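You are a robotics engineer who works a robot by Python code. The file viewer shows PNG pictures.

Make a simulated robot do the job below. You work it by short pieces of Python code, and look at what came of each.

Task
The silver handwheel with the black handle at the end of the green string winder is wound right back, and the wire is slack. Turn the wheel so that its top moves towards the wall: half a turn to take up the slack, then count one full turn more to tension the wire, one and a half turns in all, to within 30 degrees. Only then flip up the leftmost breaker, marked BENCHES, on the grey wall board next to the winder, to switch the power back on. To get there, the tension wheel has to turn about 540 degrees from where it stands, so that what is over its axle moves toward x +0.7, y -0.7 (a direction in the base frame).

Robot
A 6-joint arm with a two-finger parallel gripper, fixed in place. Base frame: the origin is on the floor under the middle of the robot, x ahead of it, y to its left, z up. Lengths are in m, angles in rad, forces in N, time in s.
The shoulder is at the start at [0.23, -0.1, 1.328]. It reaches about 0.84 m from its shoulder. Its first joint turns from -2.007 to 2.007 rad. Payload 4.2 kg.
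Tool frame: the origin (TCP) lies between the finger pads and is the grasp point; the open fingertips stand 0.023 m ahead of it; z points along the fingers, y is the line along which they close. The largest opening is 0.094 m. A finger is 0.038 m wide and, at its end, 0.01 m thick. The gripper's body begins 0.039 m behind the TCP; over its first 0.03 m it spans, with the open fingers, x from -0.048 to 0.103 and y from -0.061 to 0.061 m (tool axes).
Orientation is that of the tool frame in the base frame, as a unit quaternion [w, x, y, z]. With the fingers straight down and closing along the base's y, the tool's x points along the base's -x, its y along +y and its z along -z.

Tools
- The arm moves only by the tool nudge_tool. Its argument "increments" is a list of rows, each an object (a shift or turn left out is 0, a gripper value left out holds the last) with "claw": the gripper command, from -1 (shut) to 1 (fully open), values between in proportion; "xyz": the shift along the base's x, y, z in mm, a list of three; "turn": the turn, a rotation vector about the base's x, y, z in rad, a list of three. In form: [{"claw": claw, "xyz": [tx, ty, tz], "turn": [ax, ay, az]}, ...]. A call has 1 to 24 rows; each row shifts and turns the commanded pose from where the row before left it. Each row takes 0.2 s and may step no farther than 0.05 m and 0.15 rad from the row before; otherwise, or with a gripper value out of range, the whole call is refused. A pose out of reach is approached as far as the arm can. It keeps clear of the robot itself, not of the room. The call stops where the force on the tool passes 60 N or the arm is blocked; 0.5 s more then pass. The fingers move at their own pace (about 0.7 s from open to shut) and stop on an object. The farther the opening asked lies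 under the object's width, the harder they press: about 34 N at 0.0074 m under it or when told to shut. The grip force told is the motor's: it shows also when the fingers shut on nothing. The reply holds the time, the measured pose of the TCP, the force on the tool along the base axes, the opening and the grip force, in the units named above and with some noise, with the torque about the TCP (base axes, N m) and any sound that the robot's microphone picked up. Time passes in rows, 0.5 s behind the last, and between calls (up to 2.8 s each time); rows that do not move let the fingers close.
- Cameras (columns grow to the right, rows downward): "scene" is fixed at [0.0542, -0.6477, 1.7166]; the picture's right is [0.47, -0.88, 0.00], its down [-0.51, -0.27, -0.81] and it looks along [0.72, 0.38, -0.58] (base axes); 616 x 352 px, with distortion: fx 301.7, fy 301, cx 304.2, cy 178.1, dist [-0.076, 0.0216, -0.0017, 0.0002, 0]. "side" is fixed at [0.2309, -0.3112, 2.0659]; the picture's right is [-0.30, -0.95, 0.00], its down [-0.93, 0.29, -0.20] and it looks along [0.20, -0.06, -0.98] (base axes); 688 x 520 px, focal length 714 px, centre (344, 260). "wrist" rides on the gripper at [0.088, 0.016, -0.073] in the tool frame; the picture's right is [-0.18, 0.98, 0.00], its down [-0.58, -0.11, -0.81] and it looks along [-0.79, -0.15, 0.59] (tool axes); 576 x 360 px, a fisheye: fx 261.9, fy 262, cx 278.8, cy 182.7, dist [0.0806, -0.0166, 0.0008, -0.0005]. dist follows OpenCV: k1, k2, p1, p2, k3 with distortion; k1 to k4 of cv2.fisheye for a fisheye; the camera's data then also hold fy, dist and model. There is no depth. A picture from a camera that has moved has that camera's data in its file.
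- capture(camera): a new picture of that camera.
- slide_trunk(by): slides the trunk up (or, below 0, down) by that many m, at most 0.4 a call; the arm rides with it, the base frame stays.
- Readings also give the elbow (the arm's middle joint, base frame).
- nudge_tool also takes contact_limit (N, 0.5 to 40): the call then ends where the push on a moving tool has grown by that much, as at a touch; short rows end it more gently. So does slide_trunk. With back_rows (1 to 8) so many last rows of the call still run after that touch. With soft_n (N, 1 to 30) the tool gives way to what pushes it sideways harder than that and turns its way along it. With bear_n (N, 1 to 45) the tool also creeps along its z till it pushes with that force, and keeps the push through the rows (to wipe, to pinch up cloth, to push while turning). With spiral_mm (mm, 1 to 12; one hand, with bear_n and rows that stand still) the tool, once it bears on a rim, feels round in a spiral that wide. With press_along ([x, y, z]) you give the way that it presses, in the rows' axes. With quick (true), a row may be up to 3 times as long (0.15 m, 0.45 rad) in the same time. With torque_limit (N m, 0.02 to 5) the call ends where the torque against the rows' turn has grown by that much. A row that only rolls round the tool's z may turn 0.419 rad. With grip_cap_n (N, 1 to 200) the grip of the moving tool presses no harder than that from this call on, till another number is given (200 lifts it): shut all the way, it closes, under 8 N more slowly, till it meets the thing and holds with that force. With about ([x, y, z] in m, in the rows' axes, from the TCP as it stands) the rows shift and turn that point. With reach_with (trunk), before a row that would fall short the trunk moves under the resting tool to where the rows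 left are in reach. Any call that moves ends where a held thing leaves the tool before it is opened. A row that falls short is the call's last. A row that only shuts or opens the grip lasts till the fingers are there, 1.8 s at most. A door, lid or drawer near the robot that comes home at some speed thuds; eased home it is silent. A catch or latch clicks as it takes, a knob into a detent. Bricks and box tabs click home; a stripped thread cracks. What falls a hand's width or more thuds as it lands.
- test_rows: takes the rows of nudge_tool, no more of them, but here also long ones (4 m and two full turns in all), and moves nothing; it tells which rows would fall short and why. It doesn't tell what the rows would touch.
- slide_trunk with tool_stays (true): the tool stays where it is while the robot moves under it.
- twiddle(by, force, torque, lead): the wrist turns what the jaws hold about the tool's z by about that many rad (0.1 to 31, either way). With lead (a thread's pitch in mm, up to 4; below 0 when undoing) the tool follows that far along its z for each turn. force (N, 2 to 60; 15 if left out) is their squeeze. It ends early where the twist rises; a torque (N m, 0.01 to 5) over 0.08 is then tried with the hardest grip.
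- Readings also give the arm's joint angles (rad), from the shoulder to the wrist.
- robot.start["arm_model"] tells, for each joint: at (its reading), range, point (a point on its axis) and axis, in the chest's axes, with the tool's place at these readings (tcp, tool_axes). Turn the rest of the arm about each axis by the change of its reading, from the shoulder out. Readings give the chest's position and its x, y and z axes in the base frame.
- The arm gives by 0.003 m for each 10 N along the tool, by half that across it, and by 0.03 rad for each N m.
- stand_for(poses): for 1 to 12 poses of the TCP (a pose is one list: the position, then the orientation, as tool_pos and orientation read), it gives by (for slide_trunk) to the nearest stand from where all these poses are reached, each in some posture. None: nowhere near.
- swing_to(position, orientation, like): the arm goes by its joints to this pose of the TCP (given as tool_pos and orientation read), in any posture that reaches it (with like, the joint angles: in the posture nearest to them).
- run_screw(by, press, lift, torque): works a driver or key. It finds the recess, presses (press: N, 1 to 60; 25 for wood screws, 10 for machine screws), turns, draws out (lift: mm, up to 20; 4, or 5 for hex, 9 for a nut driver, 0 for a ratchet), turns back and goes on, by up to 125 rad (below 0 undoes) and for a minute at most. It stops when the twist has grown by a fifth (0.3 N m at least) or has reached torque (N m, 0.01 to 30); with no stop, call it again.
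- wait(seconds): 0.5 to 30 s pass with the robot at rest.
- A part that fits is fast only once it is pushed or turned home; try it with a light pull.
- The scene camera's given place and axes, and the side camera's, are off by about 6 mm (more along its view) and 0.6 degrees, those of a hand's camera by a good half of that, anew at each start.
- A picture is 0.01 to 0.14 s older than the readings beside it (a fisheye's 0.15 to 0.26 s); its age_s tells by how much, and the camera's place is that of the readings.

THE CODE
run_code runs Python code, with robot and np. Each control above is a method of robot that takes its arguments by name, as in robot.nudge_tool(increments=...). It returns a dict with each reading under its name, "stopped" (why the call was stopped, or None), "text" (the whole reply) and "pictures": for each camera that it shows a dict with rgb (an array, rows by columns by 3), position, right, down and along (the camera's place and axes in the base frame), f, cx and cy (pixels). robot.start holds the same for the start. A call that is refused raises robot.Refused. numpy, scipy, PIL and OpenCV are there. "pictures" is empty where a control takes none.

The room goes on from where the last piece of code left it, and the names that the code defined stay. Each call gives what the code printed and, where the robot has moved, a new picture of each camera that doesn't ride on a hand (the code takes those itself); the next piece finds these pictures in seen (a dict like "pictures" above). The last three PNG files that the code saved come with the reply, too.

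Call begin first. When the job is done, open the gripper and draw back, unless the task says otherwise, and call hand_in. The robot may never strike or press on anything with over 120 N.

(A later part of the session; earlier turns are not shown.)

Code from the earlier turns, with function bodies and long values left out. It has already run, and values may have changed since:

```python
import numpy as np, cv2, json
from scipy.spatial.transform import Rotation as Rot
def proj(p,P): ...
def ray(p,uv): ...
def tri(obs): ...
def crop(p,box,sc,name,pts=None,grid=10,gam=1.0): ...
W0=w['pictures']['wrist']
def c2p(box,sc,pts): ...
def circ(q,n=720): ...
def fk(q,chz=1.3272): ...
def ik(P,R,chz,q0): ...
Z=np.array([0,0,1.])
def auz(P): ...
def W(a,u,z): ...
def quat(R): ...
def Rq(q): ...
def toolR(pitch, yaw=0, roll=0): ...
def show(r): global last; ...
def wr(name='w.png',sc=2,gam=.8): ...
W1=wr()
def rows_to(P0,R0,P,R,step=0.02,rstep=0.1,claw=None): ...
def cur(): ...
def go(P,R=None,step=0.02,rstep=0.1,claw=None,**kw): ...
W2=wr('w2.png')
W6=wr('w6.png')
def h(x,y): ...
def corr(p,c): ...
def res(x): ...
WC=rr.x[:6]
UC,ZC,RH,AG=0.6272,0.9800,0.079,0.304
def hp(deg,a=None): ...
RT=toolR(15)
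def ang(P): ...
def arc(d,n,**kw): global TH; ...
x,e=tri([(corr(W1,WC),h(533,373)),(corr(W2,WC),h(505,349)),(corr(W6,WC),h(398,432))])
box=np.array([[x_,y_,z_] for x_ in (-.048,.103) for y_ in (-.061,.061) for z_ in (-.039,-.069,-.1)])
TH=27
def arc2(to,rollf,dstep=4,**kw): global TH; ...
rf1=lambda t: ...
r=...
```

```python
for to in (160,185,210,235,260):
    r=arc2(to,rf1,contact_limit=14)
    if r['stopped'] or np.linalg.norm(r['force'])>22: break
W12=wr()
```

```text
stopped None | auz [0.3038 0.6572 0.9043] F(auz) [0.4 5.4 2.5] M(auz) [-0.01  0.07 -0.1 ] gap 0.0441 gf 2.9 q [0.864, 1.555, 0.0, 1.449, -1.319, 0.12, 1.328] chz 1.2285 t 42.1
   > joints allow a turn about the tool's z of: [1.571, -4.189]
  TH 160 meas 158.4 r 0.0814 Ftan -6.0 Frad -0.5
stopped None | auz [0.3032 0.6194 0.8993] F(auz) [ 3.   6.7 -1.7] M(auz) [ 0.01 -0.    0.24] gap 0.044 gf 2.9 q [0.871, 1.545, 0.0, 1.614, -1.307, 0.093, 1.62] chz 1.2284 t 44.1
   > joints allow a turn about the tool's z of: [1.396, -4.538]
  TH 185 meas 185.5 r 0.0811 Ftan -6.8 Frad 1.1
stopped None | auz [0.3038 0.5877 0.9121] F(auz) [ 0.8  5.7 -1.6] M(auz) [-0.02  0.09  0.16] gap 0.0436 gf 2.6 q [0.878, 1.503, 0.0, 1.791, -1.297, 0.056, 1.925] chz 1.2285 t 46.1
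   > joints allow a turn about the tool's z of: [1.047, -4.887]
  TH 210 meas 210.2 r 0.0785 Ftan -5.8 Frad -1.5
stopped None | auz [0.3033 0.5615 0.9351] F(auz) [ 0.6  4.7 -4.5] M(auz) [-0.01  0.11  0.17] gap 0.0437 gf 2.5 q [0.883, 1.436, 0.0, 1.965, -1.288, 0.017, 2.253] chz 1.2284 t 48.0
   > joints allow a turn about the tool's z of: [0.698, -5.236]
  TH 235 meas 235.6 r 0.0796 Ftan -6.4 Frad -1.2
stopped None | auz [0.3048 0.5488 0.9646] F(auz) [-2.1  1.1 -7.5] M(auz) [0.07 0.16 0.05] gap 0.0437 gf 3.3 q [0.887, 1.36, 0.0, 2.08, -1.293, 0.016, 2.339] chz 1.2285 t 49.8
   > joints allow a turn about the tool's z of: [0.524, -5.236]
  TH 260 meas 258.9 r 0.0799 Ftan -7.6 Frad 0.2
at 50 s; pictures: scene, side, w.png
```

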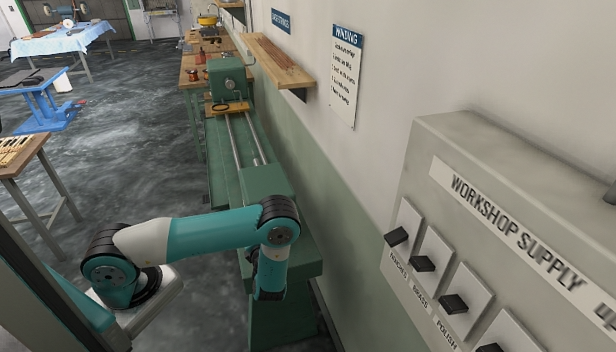

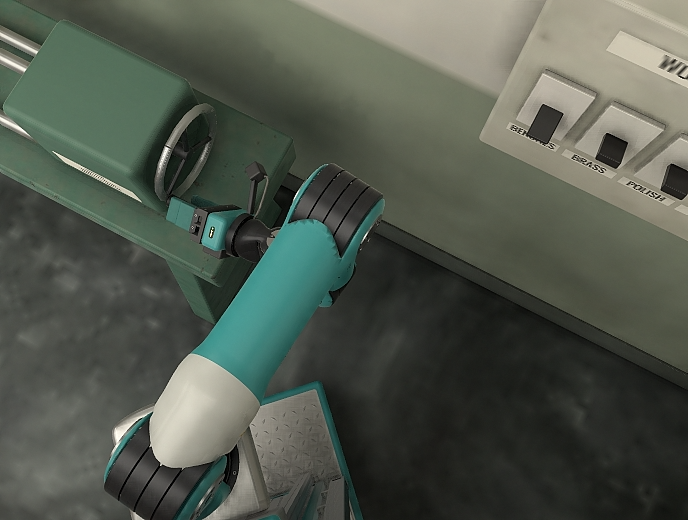

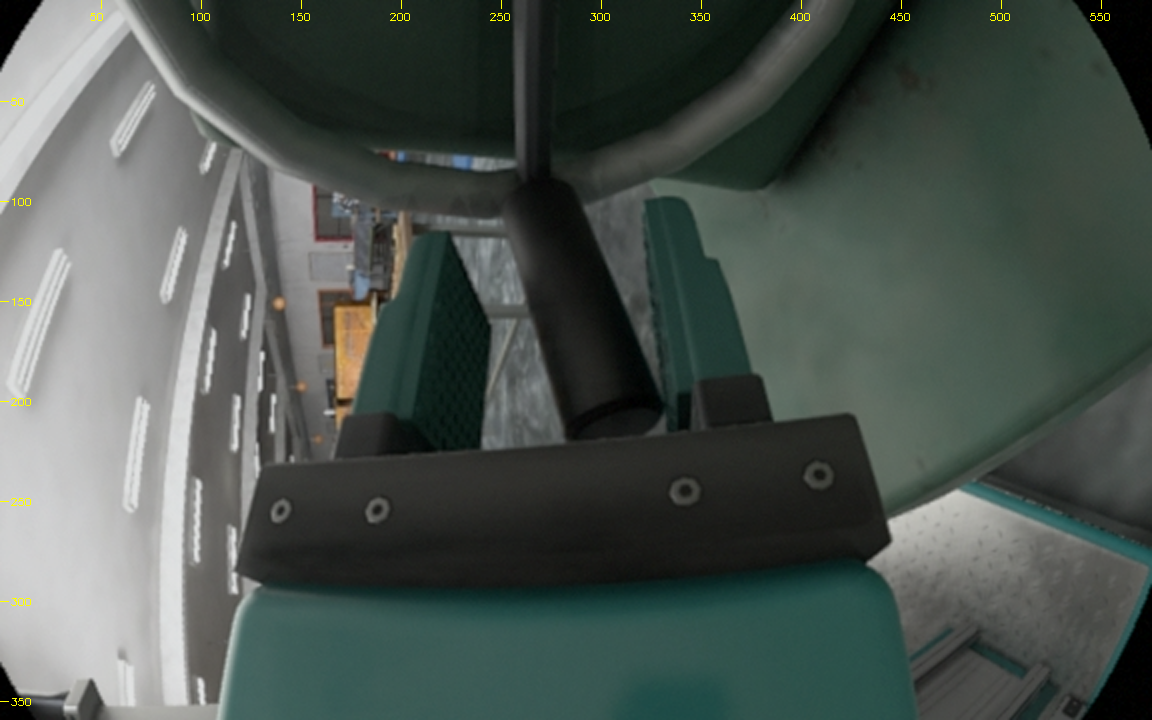

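```python
go(hp(256),toolR(15,0,62),claw=0.3)
show(robot.wait(seconds=.5))
W13=wr('w1.png')
r=go(hp(256),toolR(15,0,-104),rstep=.14,contact_limit=8)
if not r['stopped']:
    go(hp(256),toolR(15,0,-104),claw=-0.1)
    show(robot.wait(seconds=.5))
TH=256
W14=wr('w2.png')
```

```text
stopped None | auz [0.3043 0.5507 0.9621] F(auz) [ 0.3 -0.3  0.8] M(auz) [ 0.03 -0.01 -0.02] gap 0.0607 gf 0.0 q [0.887, 1.368, 0.0, 2.066, -1.295, 0.019, 2.344] chz 1.2285 t 50.6
   > joints allow a turn about the tool's z of: [0.524, -5.236]
stopped None | auz [0.3042 0.5507 0.9619] F(auz) [-0.2 -1.1 -0.7] M(auz) [-0.04 -0.01  0.01] gap 0.0607 gf 0.1 q [0.887, 1.367, 0.0, 2.066, -1.293, 0.019, 2.344] chz 1.2285 t 51.1
   > mean force: [0.12, 0.01, -0.12]
stopped None | auz [0.3042 0.5508 0.9619] F(auz) [ 0.5 -0.2  0.1] M(auz) [-0.    0.01  0.02] gap 0.0607 gf 0.1 q [0.887, 1.368, 0.0, 2.068, -1.295, 0.016, -0.56] chz 1.2285 t 55.8
   > joints allow a turn about the tool's z of: [3.491, -2.443]
stopped None | auz [0.3043 0.5503 0.9618] F(auz) [0.4 0.2 0.2] M(auz) [ 0.01 -0.04 -0.03] gap 0.0431 gf 0.0 q [0.887, 1.365, 0.0, 2.072, -1.29, 0.014, -0.552] chz 1.2285 t 56.6
   > joints allow a turn about the tool's z of: [3.491, -2.443]
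stopped None | auz [0.3042 0.5504 0.9618] F(auz) [-0.2  0.9 -0.6] M(auz) [ 0.02 -0.01  0.  ] gap 0.0431 gf 0.0 q [0.887, 1.365, 0.0, 2.07, -1.29, 0.014, -0.552] chz 1.2285 t 57.1
   > mean force: [-0.27, -0.1, -0.23]
at 57 s; pictures: scene, side, w1.png, w2.png
```

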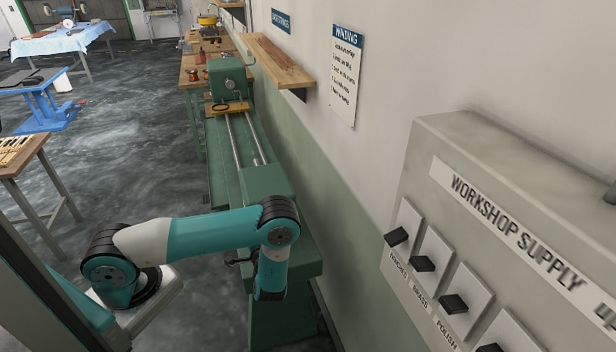

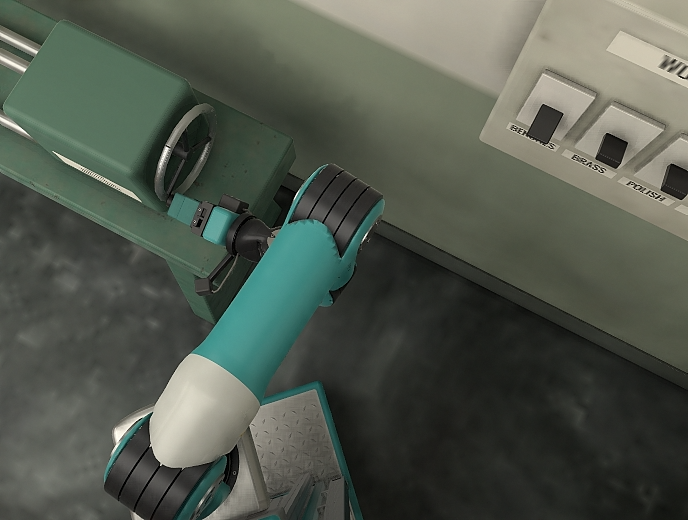

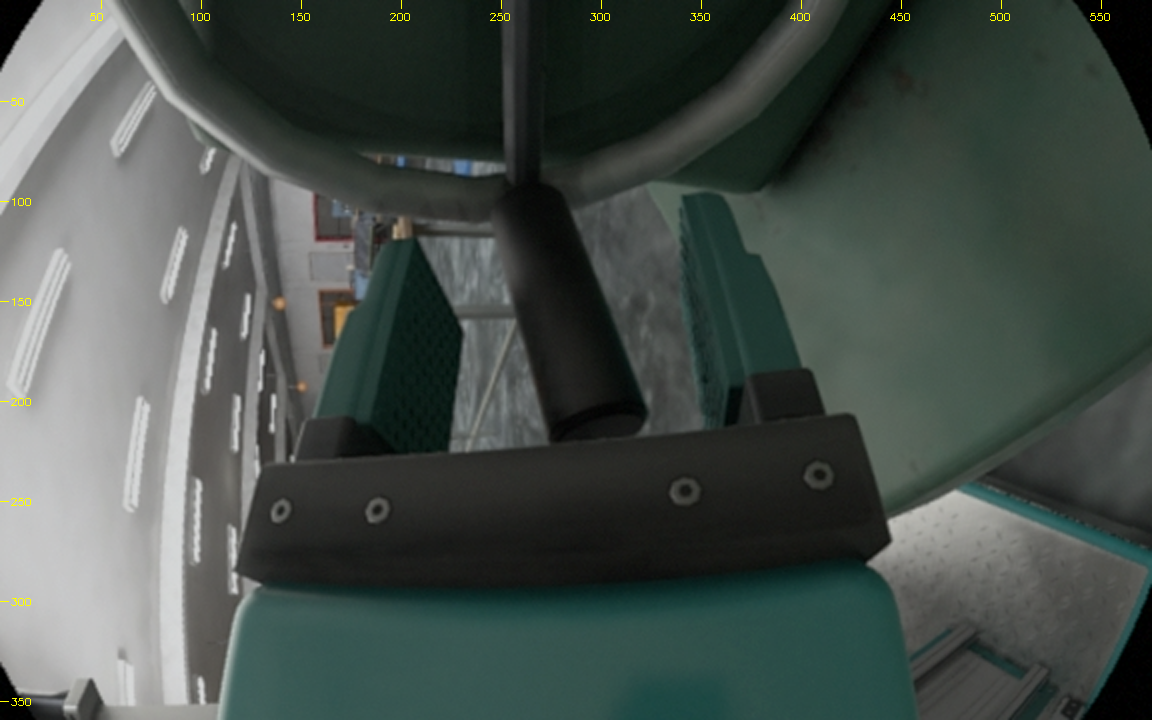

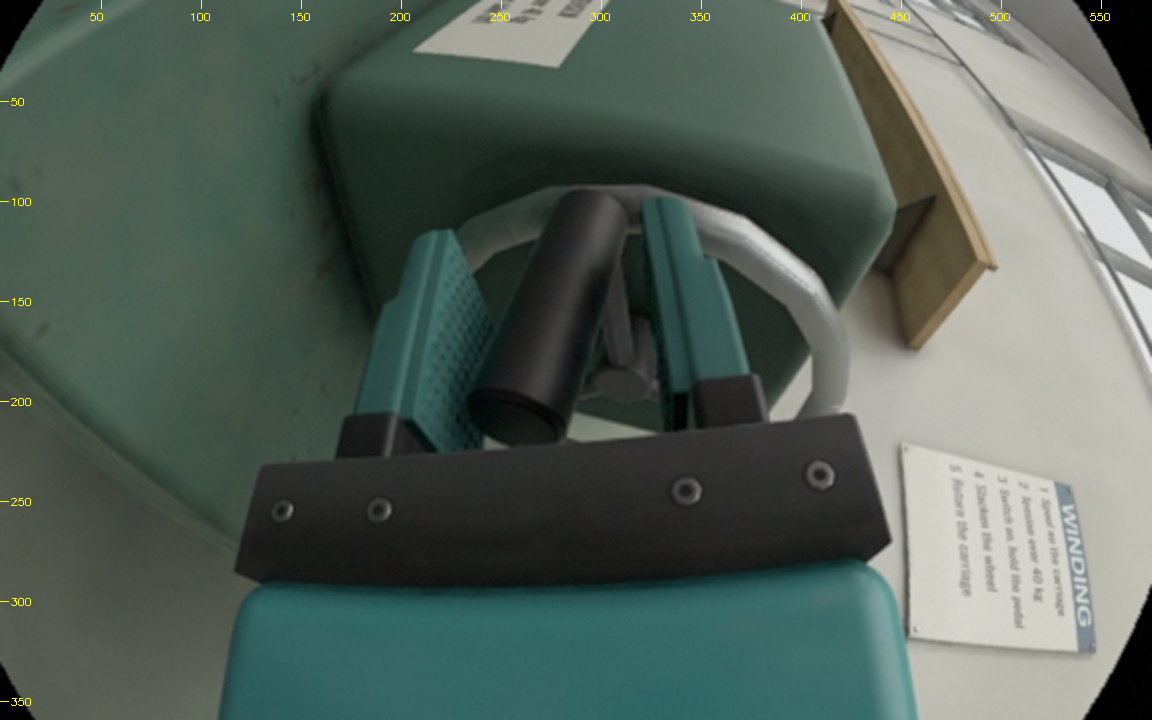

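```python
rf2=lambda t:t-360
for to in (284,312,340,368,396):
    r=arc2(to,rf2)
    if r['stopped'] or np.linalg.norm(r['force'])>25: break
W15=wr()
```

```text
stopped None | auz [0.3033 0.5506 0.9989] F(auz) [-1.3  0.7 -4.6] M(auz) [-0.01  0.06  0.  ] gap 0.0435 gf 2.7 q [0.892, 1.264, 0.0, 2.157, -1.295, 0.024, -0.052] chz 1.2285 t 59.0
   > joints allow a turn about the tool's z of: [2.967, -2.967]
  TH 284 meas 283.9 r 0.0789 Ftan -4.3 Frad -1.8
stopped None | auz [0.3031 0.5677 1.0338] F(auz) [-2.7 -3.  -5.1] M(auz) [-0.01  0.06 -0.02] gap 0.0436 gf 2.8 q [0.883, 1.15, 0.0, 2.154, -1.295, 0.054, 0.55] chz 1.2285 t 60.8
   > joints allow a turn about the tool's z of: [2.443, -3.491]
  TH 312 meas 312.1 r 0.0802 Ftan -5.8 Frad -1.2
stopped None | auz [0.3051 0.5986 1.054 ] F(auz) [-3.7 -5.1 -2.3] M(auz) [ 0.03  0.04 -0.08] gap 0.0436 gf 3.2 q [0.874, 1.1, 0.0, 2.056, -1.307, 0.086, 1.18] chz 1.2286 t 62.6
   > joints allow a turn about the tool's z of: [1.745, -4.189]
  TH 340 meas 338.8 r 0.0793 Ftan -5.6 Frad -0.4
stopped None | auz [0.3039 0.6375 1.0597] F(auz) [-2.5 -6.   0.1] M(auz) [-0.01 -0.02  0.18] gap 0.0436 gf 2.6 q [0.866, 1.108, 0.0, 1.888, -1.321, 0.126, 1.829] chz 1.2286 t 64.3
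   > joints allow a turn about the tool's z of: [1.047, -4.712]
  TH 368 meas 367.4 r 0.0804 Ftan -6.0 Frad -0.7
stopped None | auz [0.3025 0.6749 1.0454] F(auz) [-1.5 -6.   2.4] M(auz) [0.01 0.07 0.18] gap 0.0436 gf 2.8 q [0.86, 1.185, 0.0, 1.705, -1.332, 0.131, 2.429] chz 1.2286 t 66.3
   > joints allow a turn about the tool's z of: [0.524, -5.411]
  TH 396 meas 396.1 r 0.0809 Ftan -6.3 Frad -1.6
at 66 s; pictures: scene, side, w.png
```

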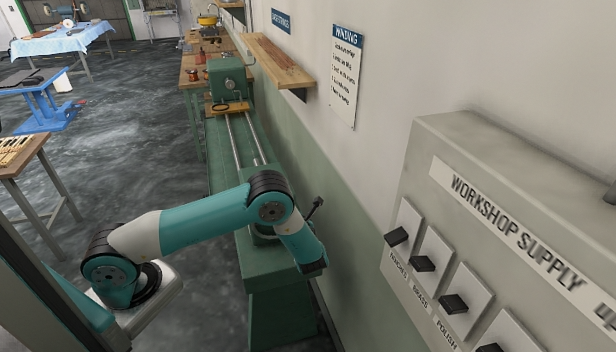

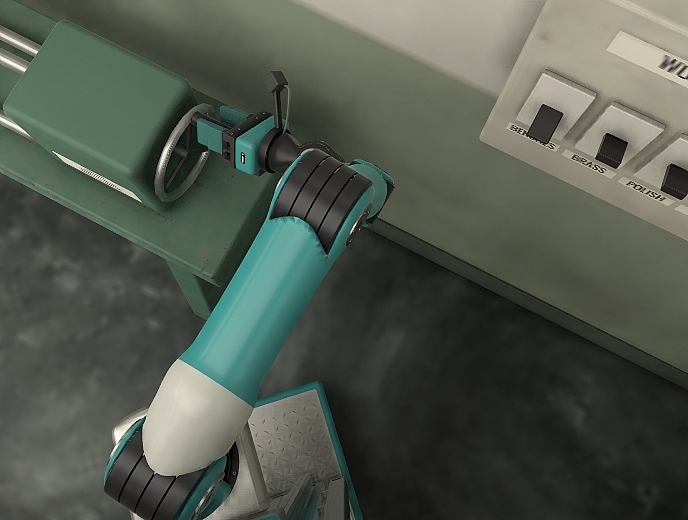

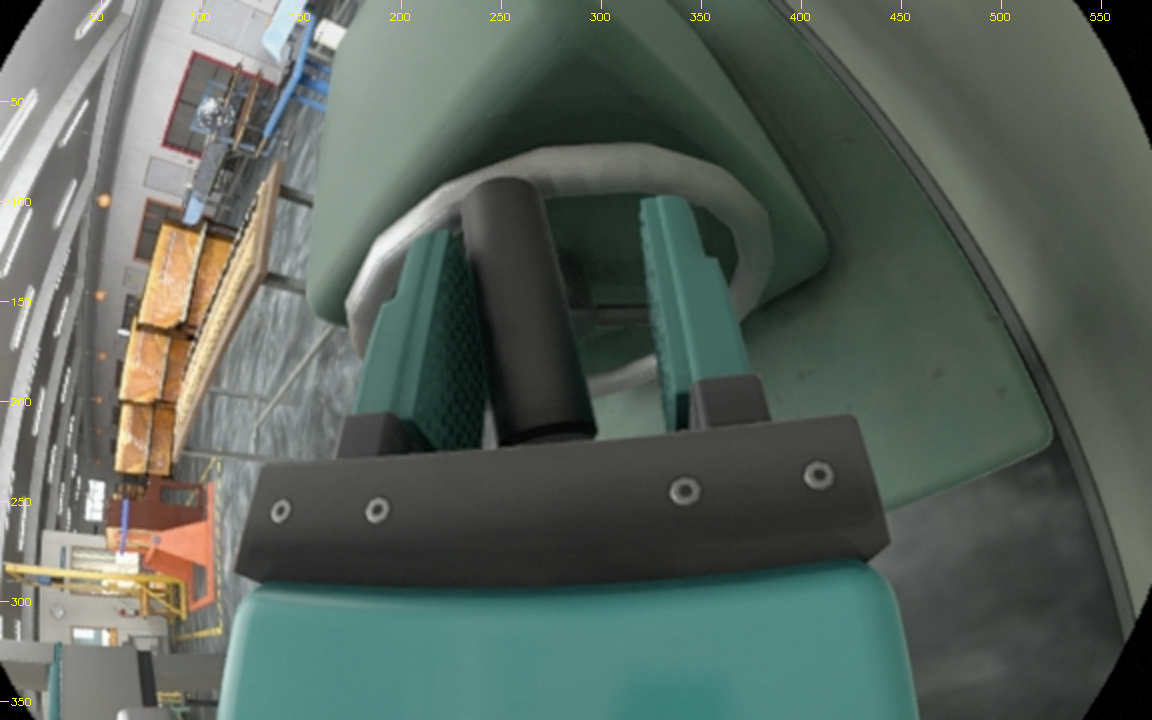

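```python
go(hp(391),toolR(15,0,25),claw=0.3)
show(robot.wait(seconds=.5))
r=go(hp(391),toolR(15,0,-60),rstep=.14,contact_limit=8)
if not r['stopped']: r=go(hp(391),toolR(15,0,-149),rstep=.14,contact_limit=8)
if not r['stopped']:
    go(hp(391),toolR(15,0,-149),claw=-0.1)
    show(robot.wait(seconds=.5))
TH=391
W16=wr()
```

```text
stopped None | auz [0.3055 0.6692 1.0459] F(auz) [-0.8  0.1 -1. ] M(auz) [-0.01 -0.01  0.01] gap 0.0616 gf 0.1 q [0.855, 1.173, 0.0, 1.737, -1.323, 0.12, 2.215] chz 1.2285 t 67.1
   > joints allow a turn about the tool's z of: [0.698, -5.236]
stopped None | auz [0.3055 0.6691 1.0459] F(auz) [ 0.7  1.  -0.7] M(auz) [-0.04 -0.01 -0.02] gap 0.0616 gf 0.0 q [0.855, 1.173, 0.0, 1.737, -1.323, 0.12, 2.217] chz 1.2285 t 67.6
   > mean force: [-0.2, -0.34, 0.21]
stopped None | auz [0.3024 0.6691 1.0473] F(auz) [ 0.3 -0.4  0.6] M(auz) [ 0.   -0.01  0.02] gap 0.0616 gf 0.1 q [0.862, 1.175, 0.0, 1.731, -1.333, 0.134, 0.731] chz 1.2285 t 70.3
   > joints allow a turn about the tool's z of: [2.269, -3.665]
stopped None | auz [0.3048 0.6663 1.0477] F(auz) [0.1 0.6 0.6] M(auz) [ 0.01 -0.    0.  ] gap 0.0616 gf 0.1 q [0.857, 1.173, 0.0, 1.738, -1.333, 0.131, -0.826] chz 1.2285 t 73.1
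   > joints allow a turn about the tool's z of: [3.84, -2.094]
stopped None | auz [0.3051 0.6683 1.0472] F(auz) [-0.   1.   0.2] M(auz) [-0.01 -0.01  0.01] gap 0.0445 gf 0.0 q [0.859, 1.173, 0.0, 1.738, -1.332, 0.124, -0.824] chz 1.2285 t 73.9
   > joints allow a turn about the tool's z of: [3.84, -2.094]
stopped None | auz [0.3052 0.6684 1.0471] F(auz) [-0.6  0.6 -0.2] M(auz) [-0.03  0.03 -0.02] gap 0.0474 gf 0.1 q [0.859, 1.173, 0.0, 1.738, -1.332, 0.124, -0.824] chz 1.2285 t 74.4
   > mean force: [-0.48, 0.09, 0.16]
at 74 s; pictures: scene, side, w.png
```

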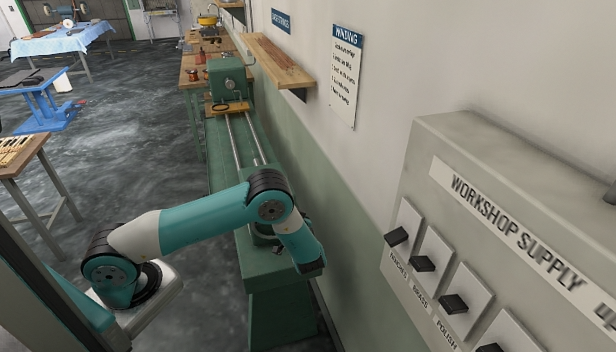

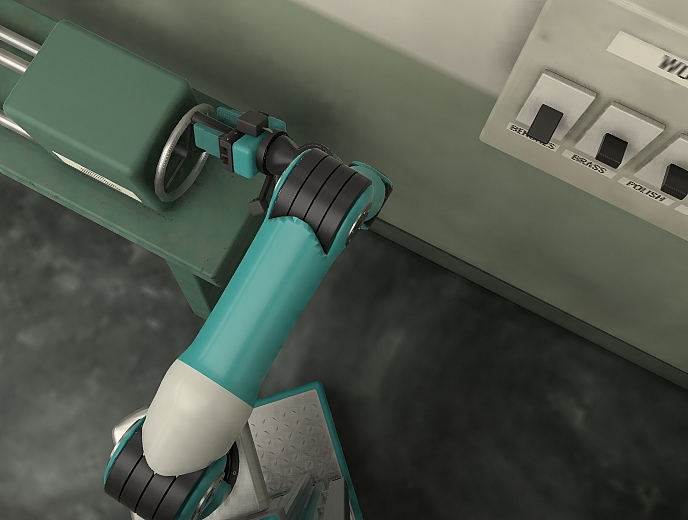

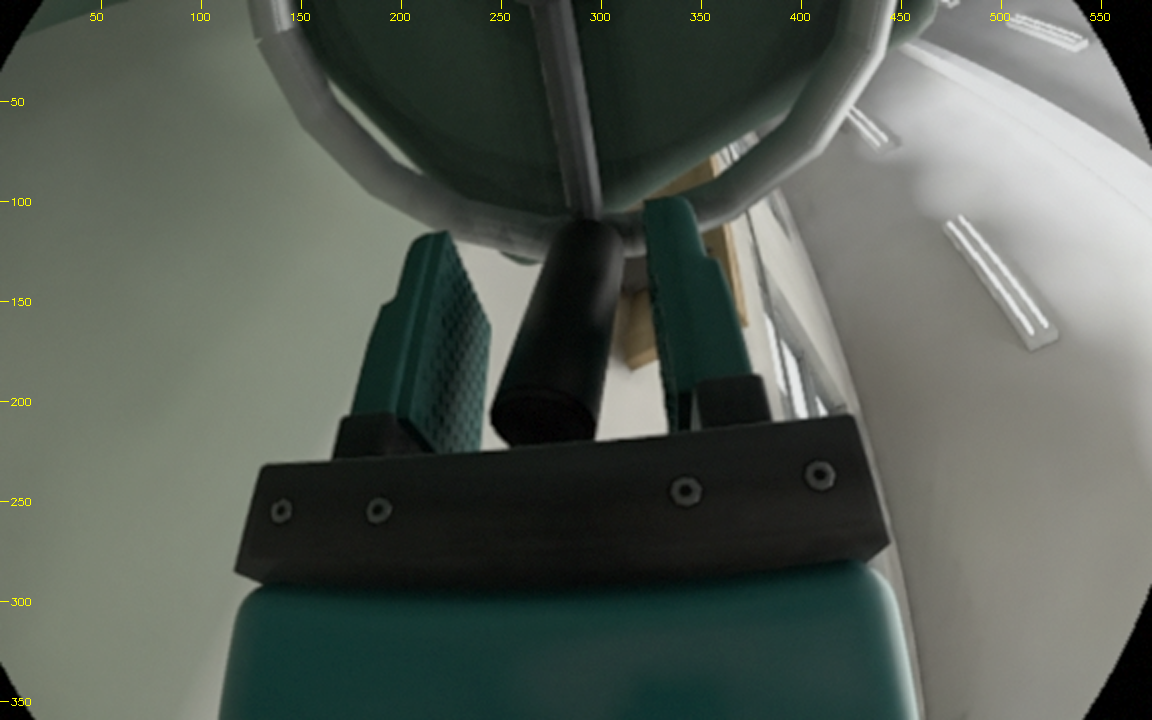

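```python
rf3=lambda t:min(t-540,0)
for to in (420,450,480,505,530,547.5):
    r=arc2(to,rf3,contact_limit=16)
    if r['stopped'] or np.linalg.norm(r['force'])>25: break
W17=wr()
```

```text
stopped None | auz [0.3024 0.6945 1.0203] F(auz) [-2.1 -4.1  4.2] M(auz) [-0.08  0.15  0.15] gap 0.0429 gf 2.3 q [0.859, 1.283, 0.0, 1.543, -1.351, 0.157, -0.23] chz 1.2286 t 76.4
   > joints allow a turn about the tool's z of: [3.142, -2.618]
  TH 420 meas 419.1 r 0.0785 Ftan -5.7 Frad -1.5
stopped None | auz [0.3045 0.7047 0.9802] F(auz) [ 0.6 -1.8  6.1] M(auz) [-0.07  0.1   0.06] gap 0.0429 gf 2.9 q [0.853, 1.398, 0.0, 1.407, -1.339, 0.148, 0.309] chz 1.2286 t 78.6
   > joints allow a turn about the tool's z of: [2.618, -3.316]
  TH 450 meas 449.9 r 0.0775 Ftan -6.1 Frad -1.8
stopped None | auz [0.3043 0.6992 0.9409] F(auz) [0.4 0.2 6.6] M(auz) [-0.01  0.16  0.  ] gap 0.0429 gf 2.9 q [0.855, 1.497, 0.0, 1.342, -1.34, 0.14, 0.796] chz 1.2286 t 80.8
   > joints allow a turn about the tool's z of: [2.094, -3.665]
  TH 480 meas 478.5 r 0.0819 Ftan -5.8 Frad -3.1
stopped None | auz [0.3057 0.6722 0.9155] F(auz) [0.5 2.3 5.3] M(auz) [-0.05  0.11 -0.05] gap 0.0431 gf 2.2 q [0.857, 1.538, 0.0, 1.414, -1.326, 0.117, 1.129] chz 1.2285 t 82.7
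   > joints allow a turn about the tool's z of: [1.745, -4.014]
  TH 505 meas 505.1 r 0.0787 Ftan -5.0 Frad -3.0
stopped None | auz [0.3035 0.6418 0.9014] F(auz) [2.2 4.3 3.6] M(auz) [-0.03  0.06 -0.09] gap 0.043 gf 3.2 q [0.867, 1.55, 0.0, 1.531, -1.311, 0.093, 1.433] chz 1.2285 t 84.5
   > joints allow a turn about the tool's z of: [1.571, -4.363]
  TH 530 meas 529.5 r 0.0799 Ftan -4.9 Frad -2.8
stopped None | auz [0.3029 0.6162 0.8993] F(auz) [ 2.3  5.3 -2.2] M(auz) [ 0.03 -0.06 -0.09] gap 0.043 gf 3.3 q [0.873, 1.543, 0.0, 1.634, -1.306, 0.079, 1.522] chz 1.2284 t 85.9
   > joints allow a turn about the tool's z of: [1.396, -4.363]
  TH 547.5 meas 547.7 r 0.0814 Ftan -5.5 Frad 1.5
at 86 s; pictures: scene, side, w.png
```

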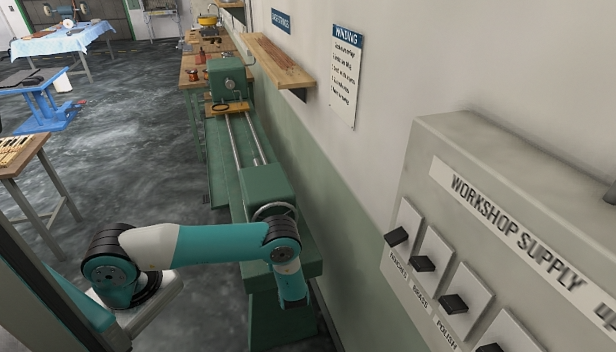

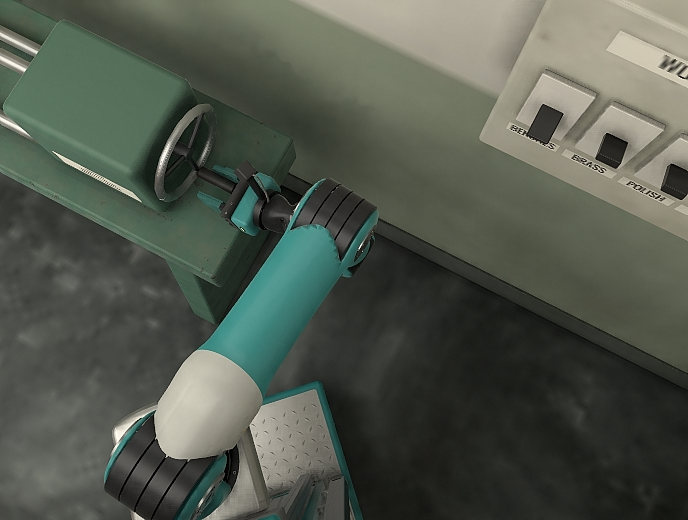

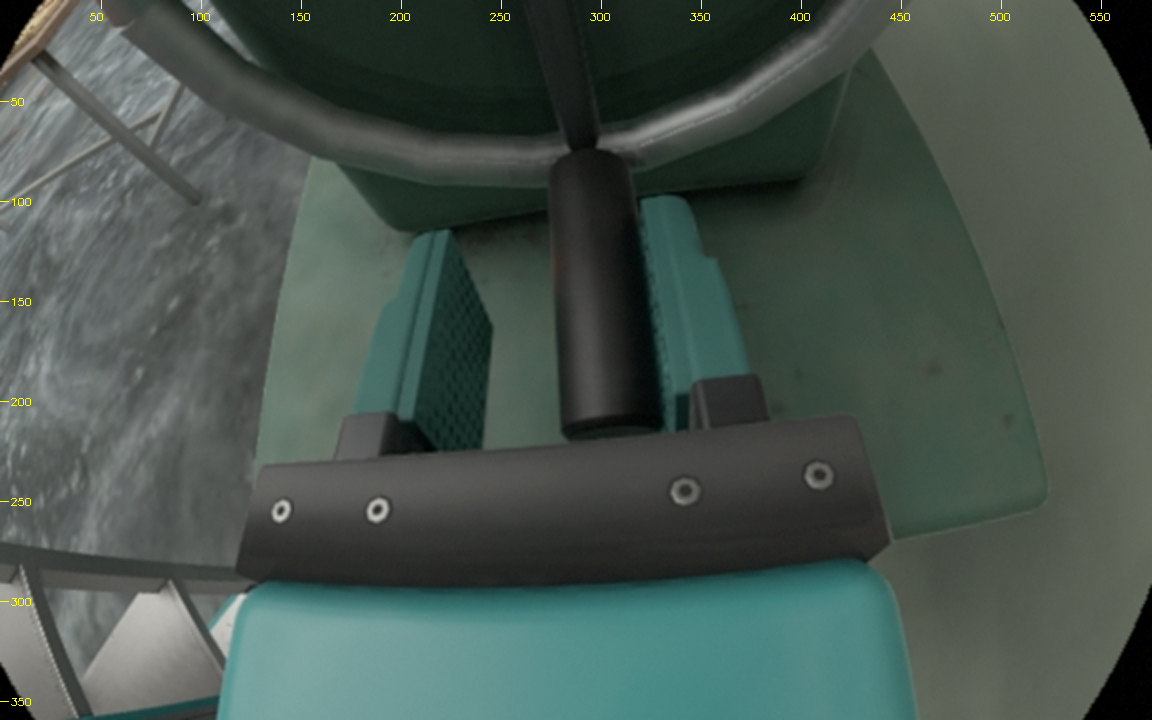

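```python
go(hp(540)+0.002*Z,RT,claw=0.4)
show(robot.wait(seconds=.5))
r=go(W(0.225,UC,0.925),RT,step=0.015,contact_limit=8)
if not r['stopped']: r=go(W(0.215,0.625,1.03),RT)
W18=wr('w0.png')
pp=proj(corr(W18,WC),[hp(d,0.285) for d in (510,530,540,550,570)]+[W(.356,UC,ZC)])
crop(W18,(170,0,400,200),5,'w.png',pts=pp,gam=.7)
D1=robot.capture(camera='side')['pictures']['side']
crop(D1,(130,80,260,230),7,'b.png',gam=.7)
```

```text
stopped None | auz [0.3032 0.6259 0.9038] F(auz) [ 0.9  0.2 -0.1] M(auz) [ 0.01 -0.    0.02] gap 0.066 gf 0.1 q [0.867, 1.534, 0.0, 1.6, -1.306, 0.091, 1.555] chz 1.2285 t 86.7
   > joints allow a turn about the tool's z of: [1.396, -4.538]
stopped None | auz [0.3031 0.626  0.9038] F(auz) [ 0.3  1.  -0.3] M(auz) [ 0.01 -0.01 -0.03] gap 0.066 gf 0.1 q [0.867, 1.534, 0.0, 1.6, -1.306, 0.091, 1.555] chz 1.2285 t 87.2
   > mean force: [-0.4, -0.15, 0.31]
stopped None | auz [0.2266 0.6271 0.9248] F(auz) [-0.4 -0.4  0. ] M(auz) [ 0.   -0.01  0.04] gap 0.066 gf 0.0 q [1.065, 1.475, 0.0, 1.669, -1.304, 0.267, 1.492] chz 1.2285 t 90.9
   > joints allow a turn about the tool's z of: [1.396, -4.363]
stopped None | auz [0.2141 0.6251 1.0295] F(auz) [-0.1 -0.1  0. ] M(auz) [-0.02  0.01 -0.05] gap 0.066 gf 0.0 q [1.096, 1.175, 0.0, 1.915, -1.307, 0.309, 1.539] chz 1.2285 t 92.5
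   > joints allow a turn about the tool's z of: [1.396, -4.538]
at 93 s; pictures: scene, side, w0.png, w.png, b.png
```

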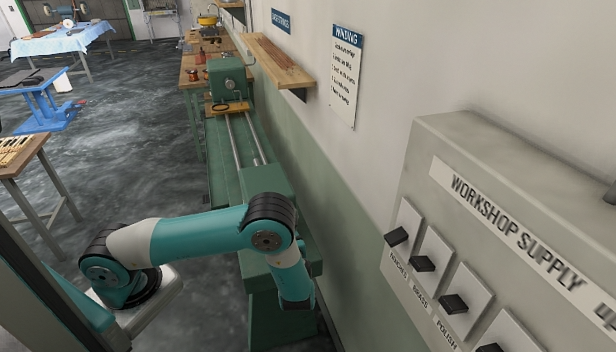

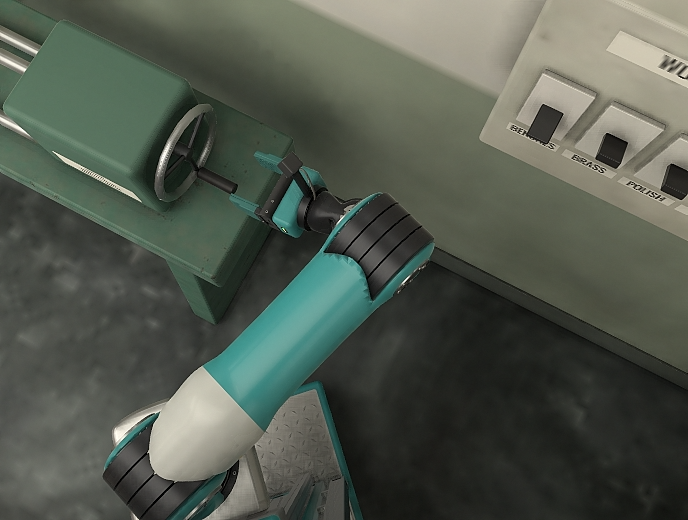

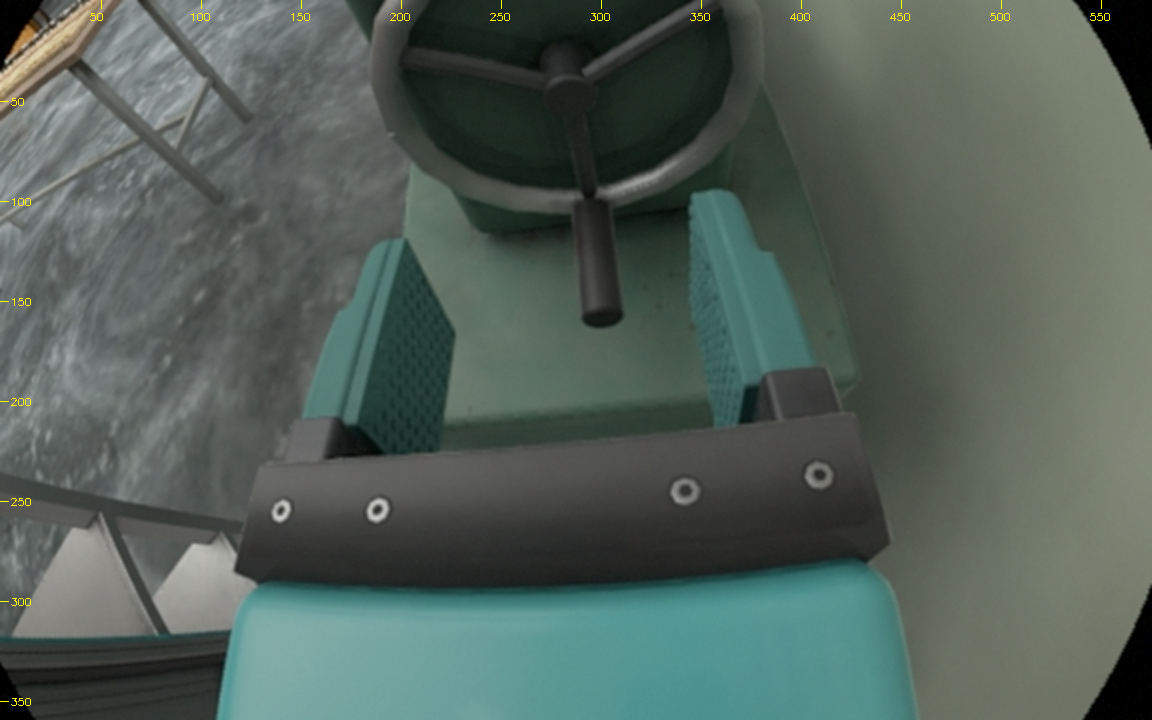

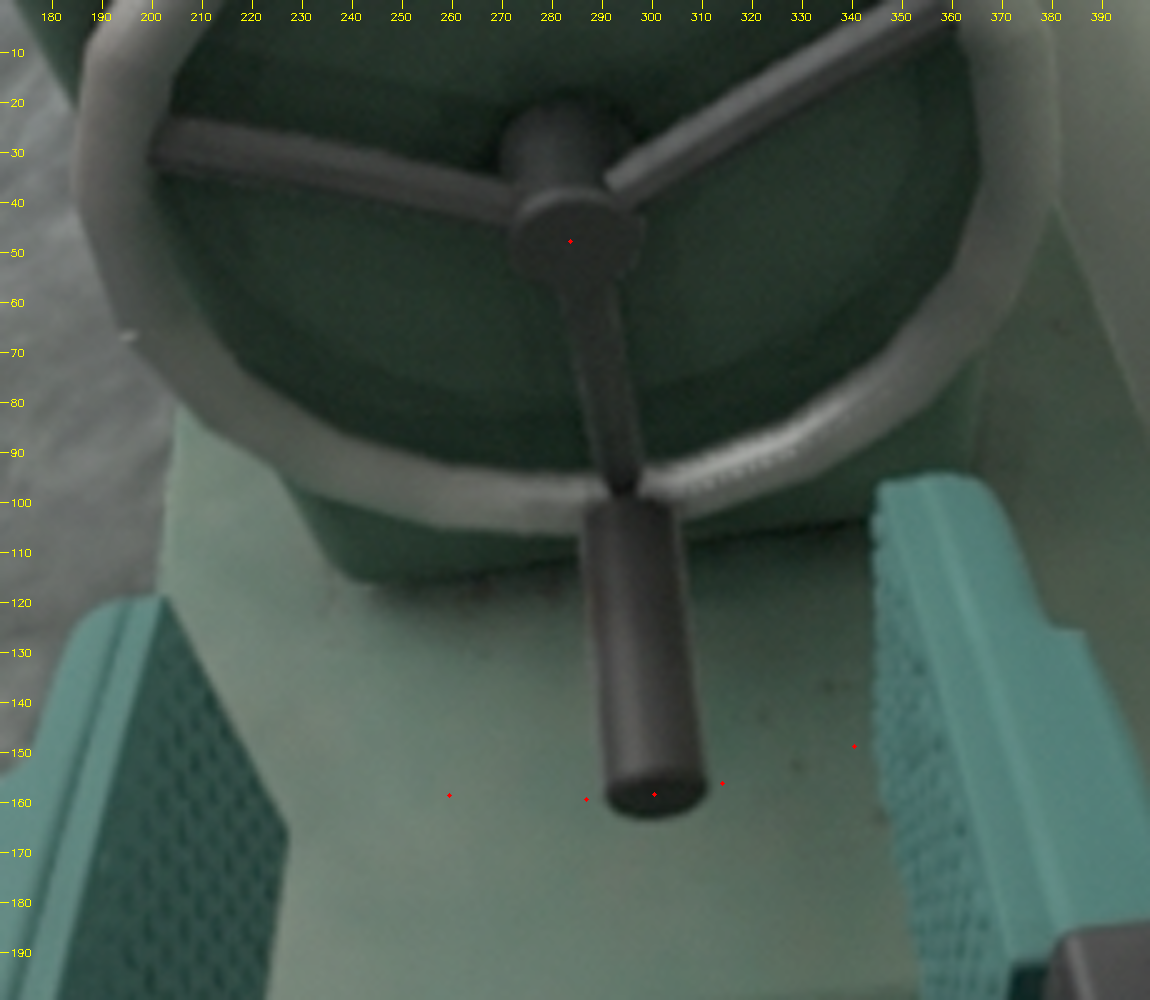

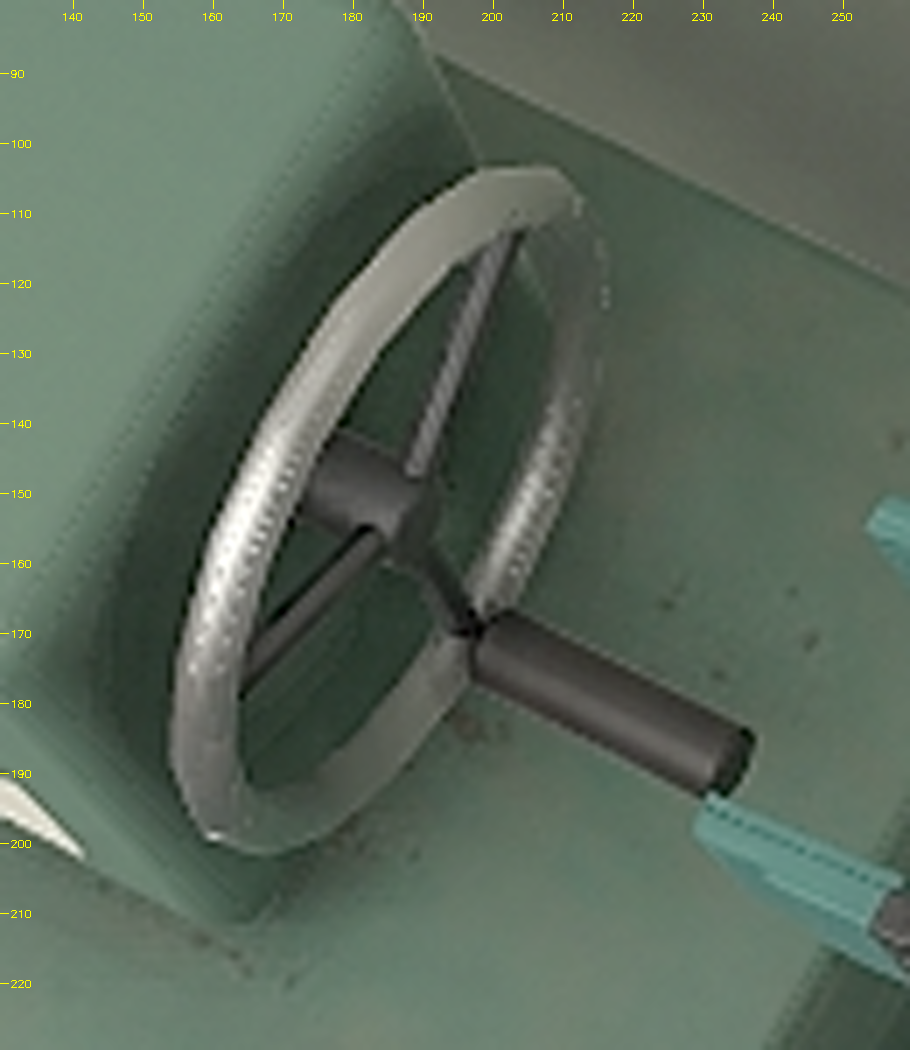

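```python
S1=robot.capture(camera='scene')['pictures']['scene']
crop(S1,(370,185,490,335),7,'a.png',gam=.6)
crop(D1,(495,55,675,200),6,'b.png',gam=.6)
crop(W0,(50,80,190,190),8,'c.png',gam=.6)
```

```text
at 93 s; pictures: a.png, b.png, c.png
```

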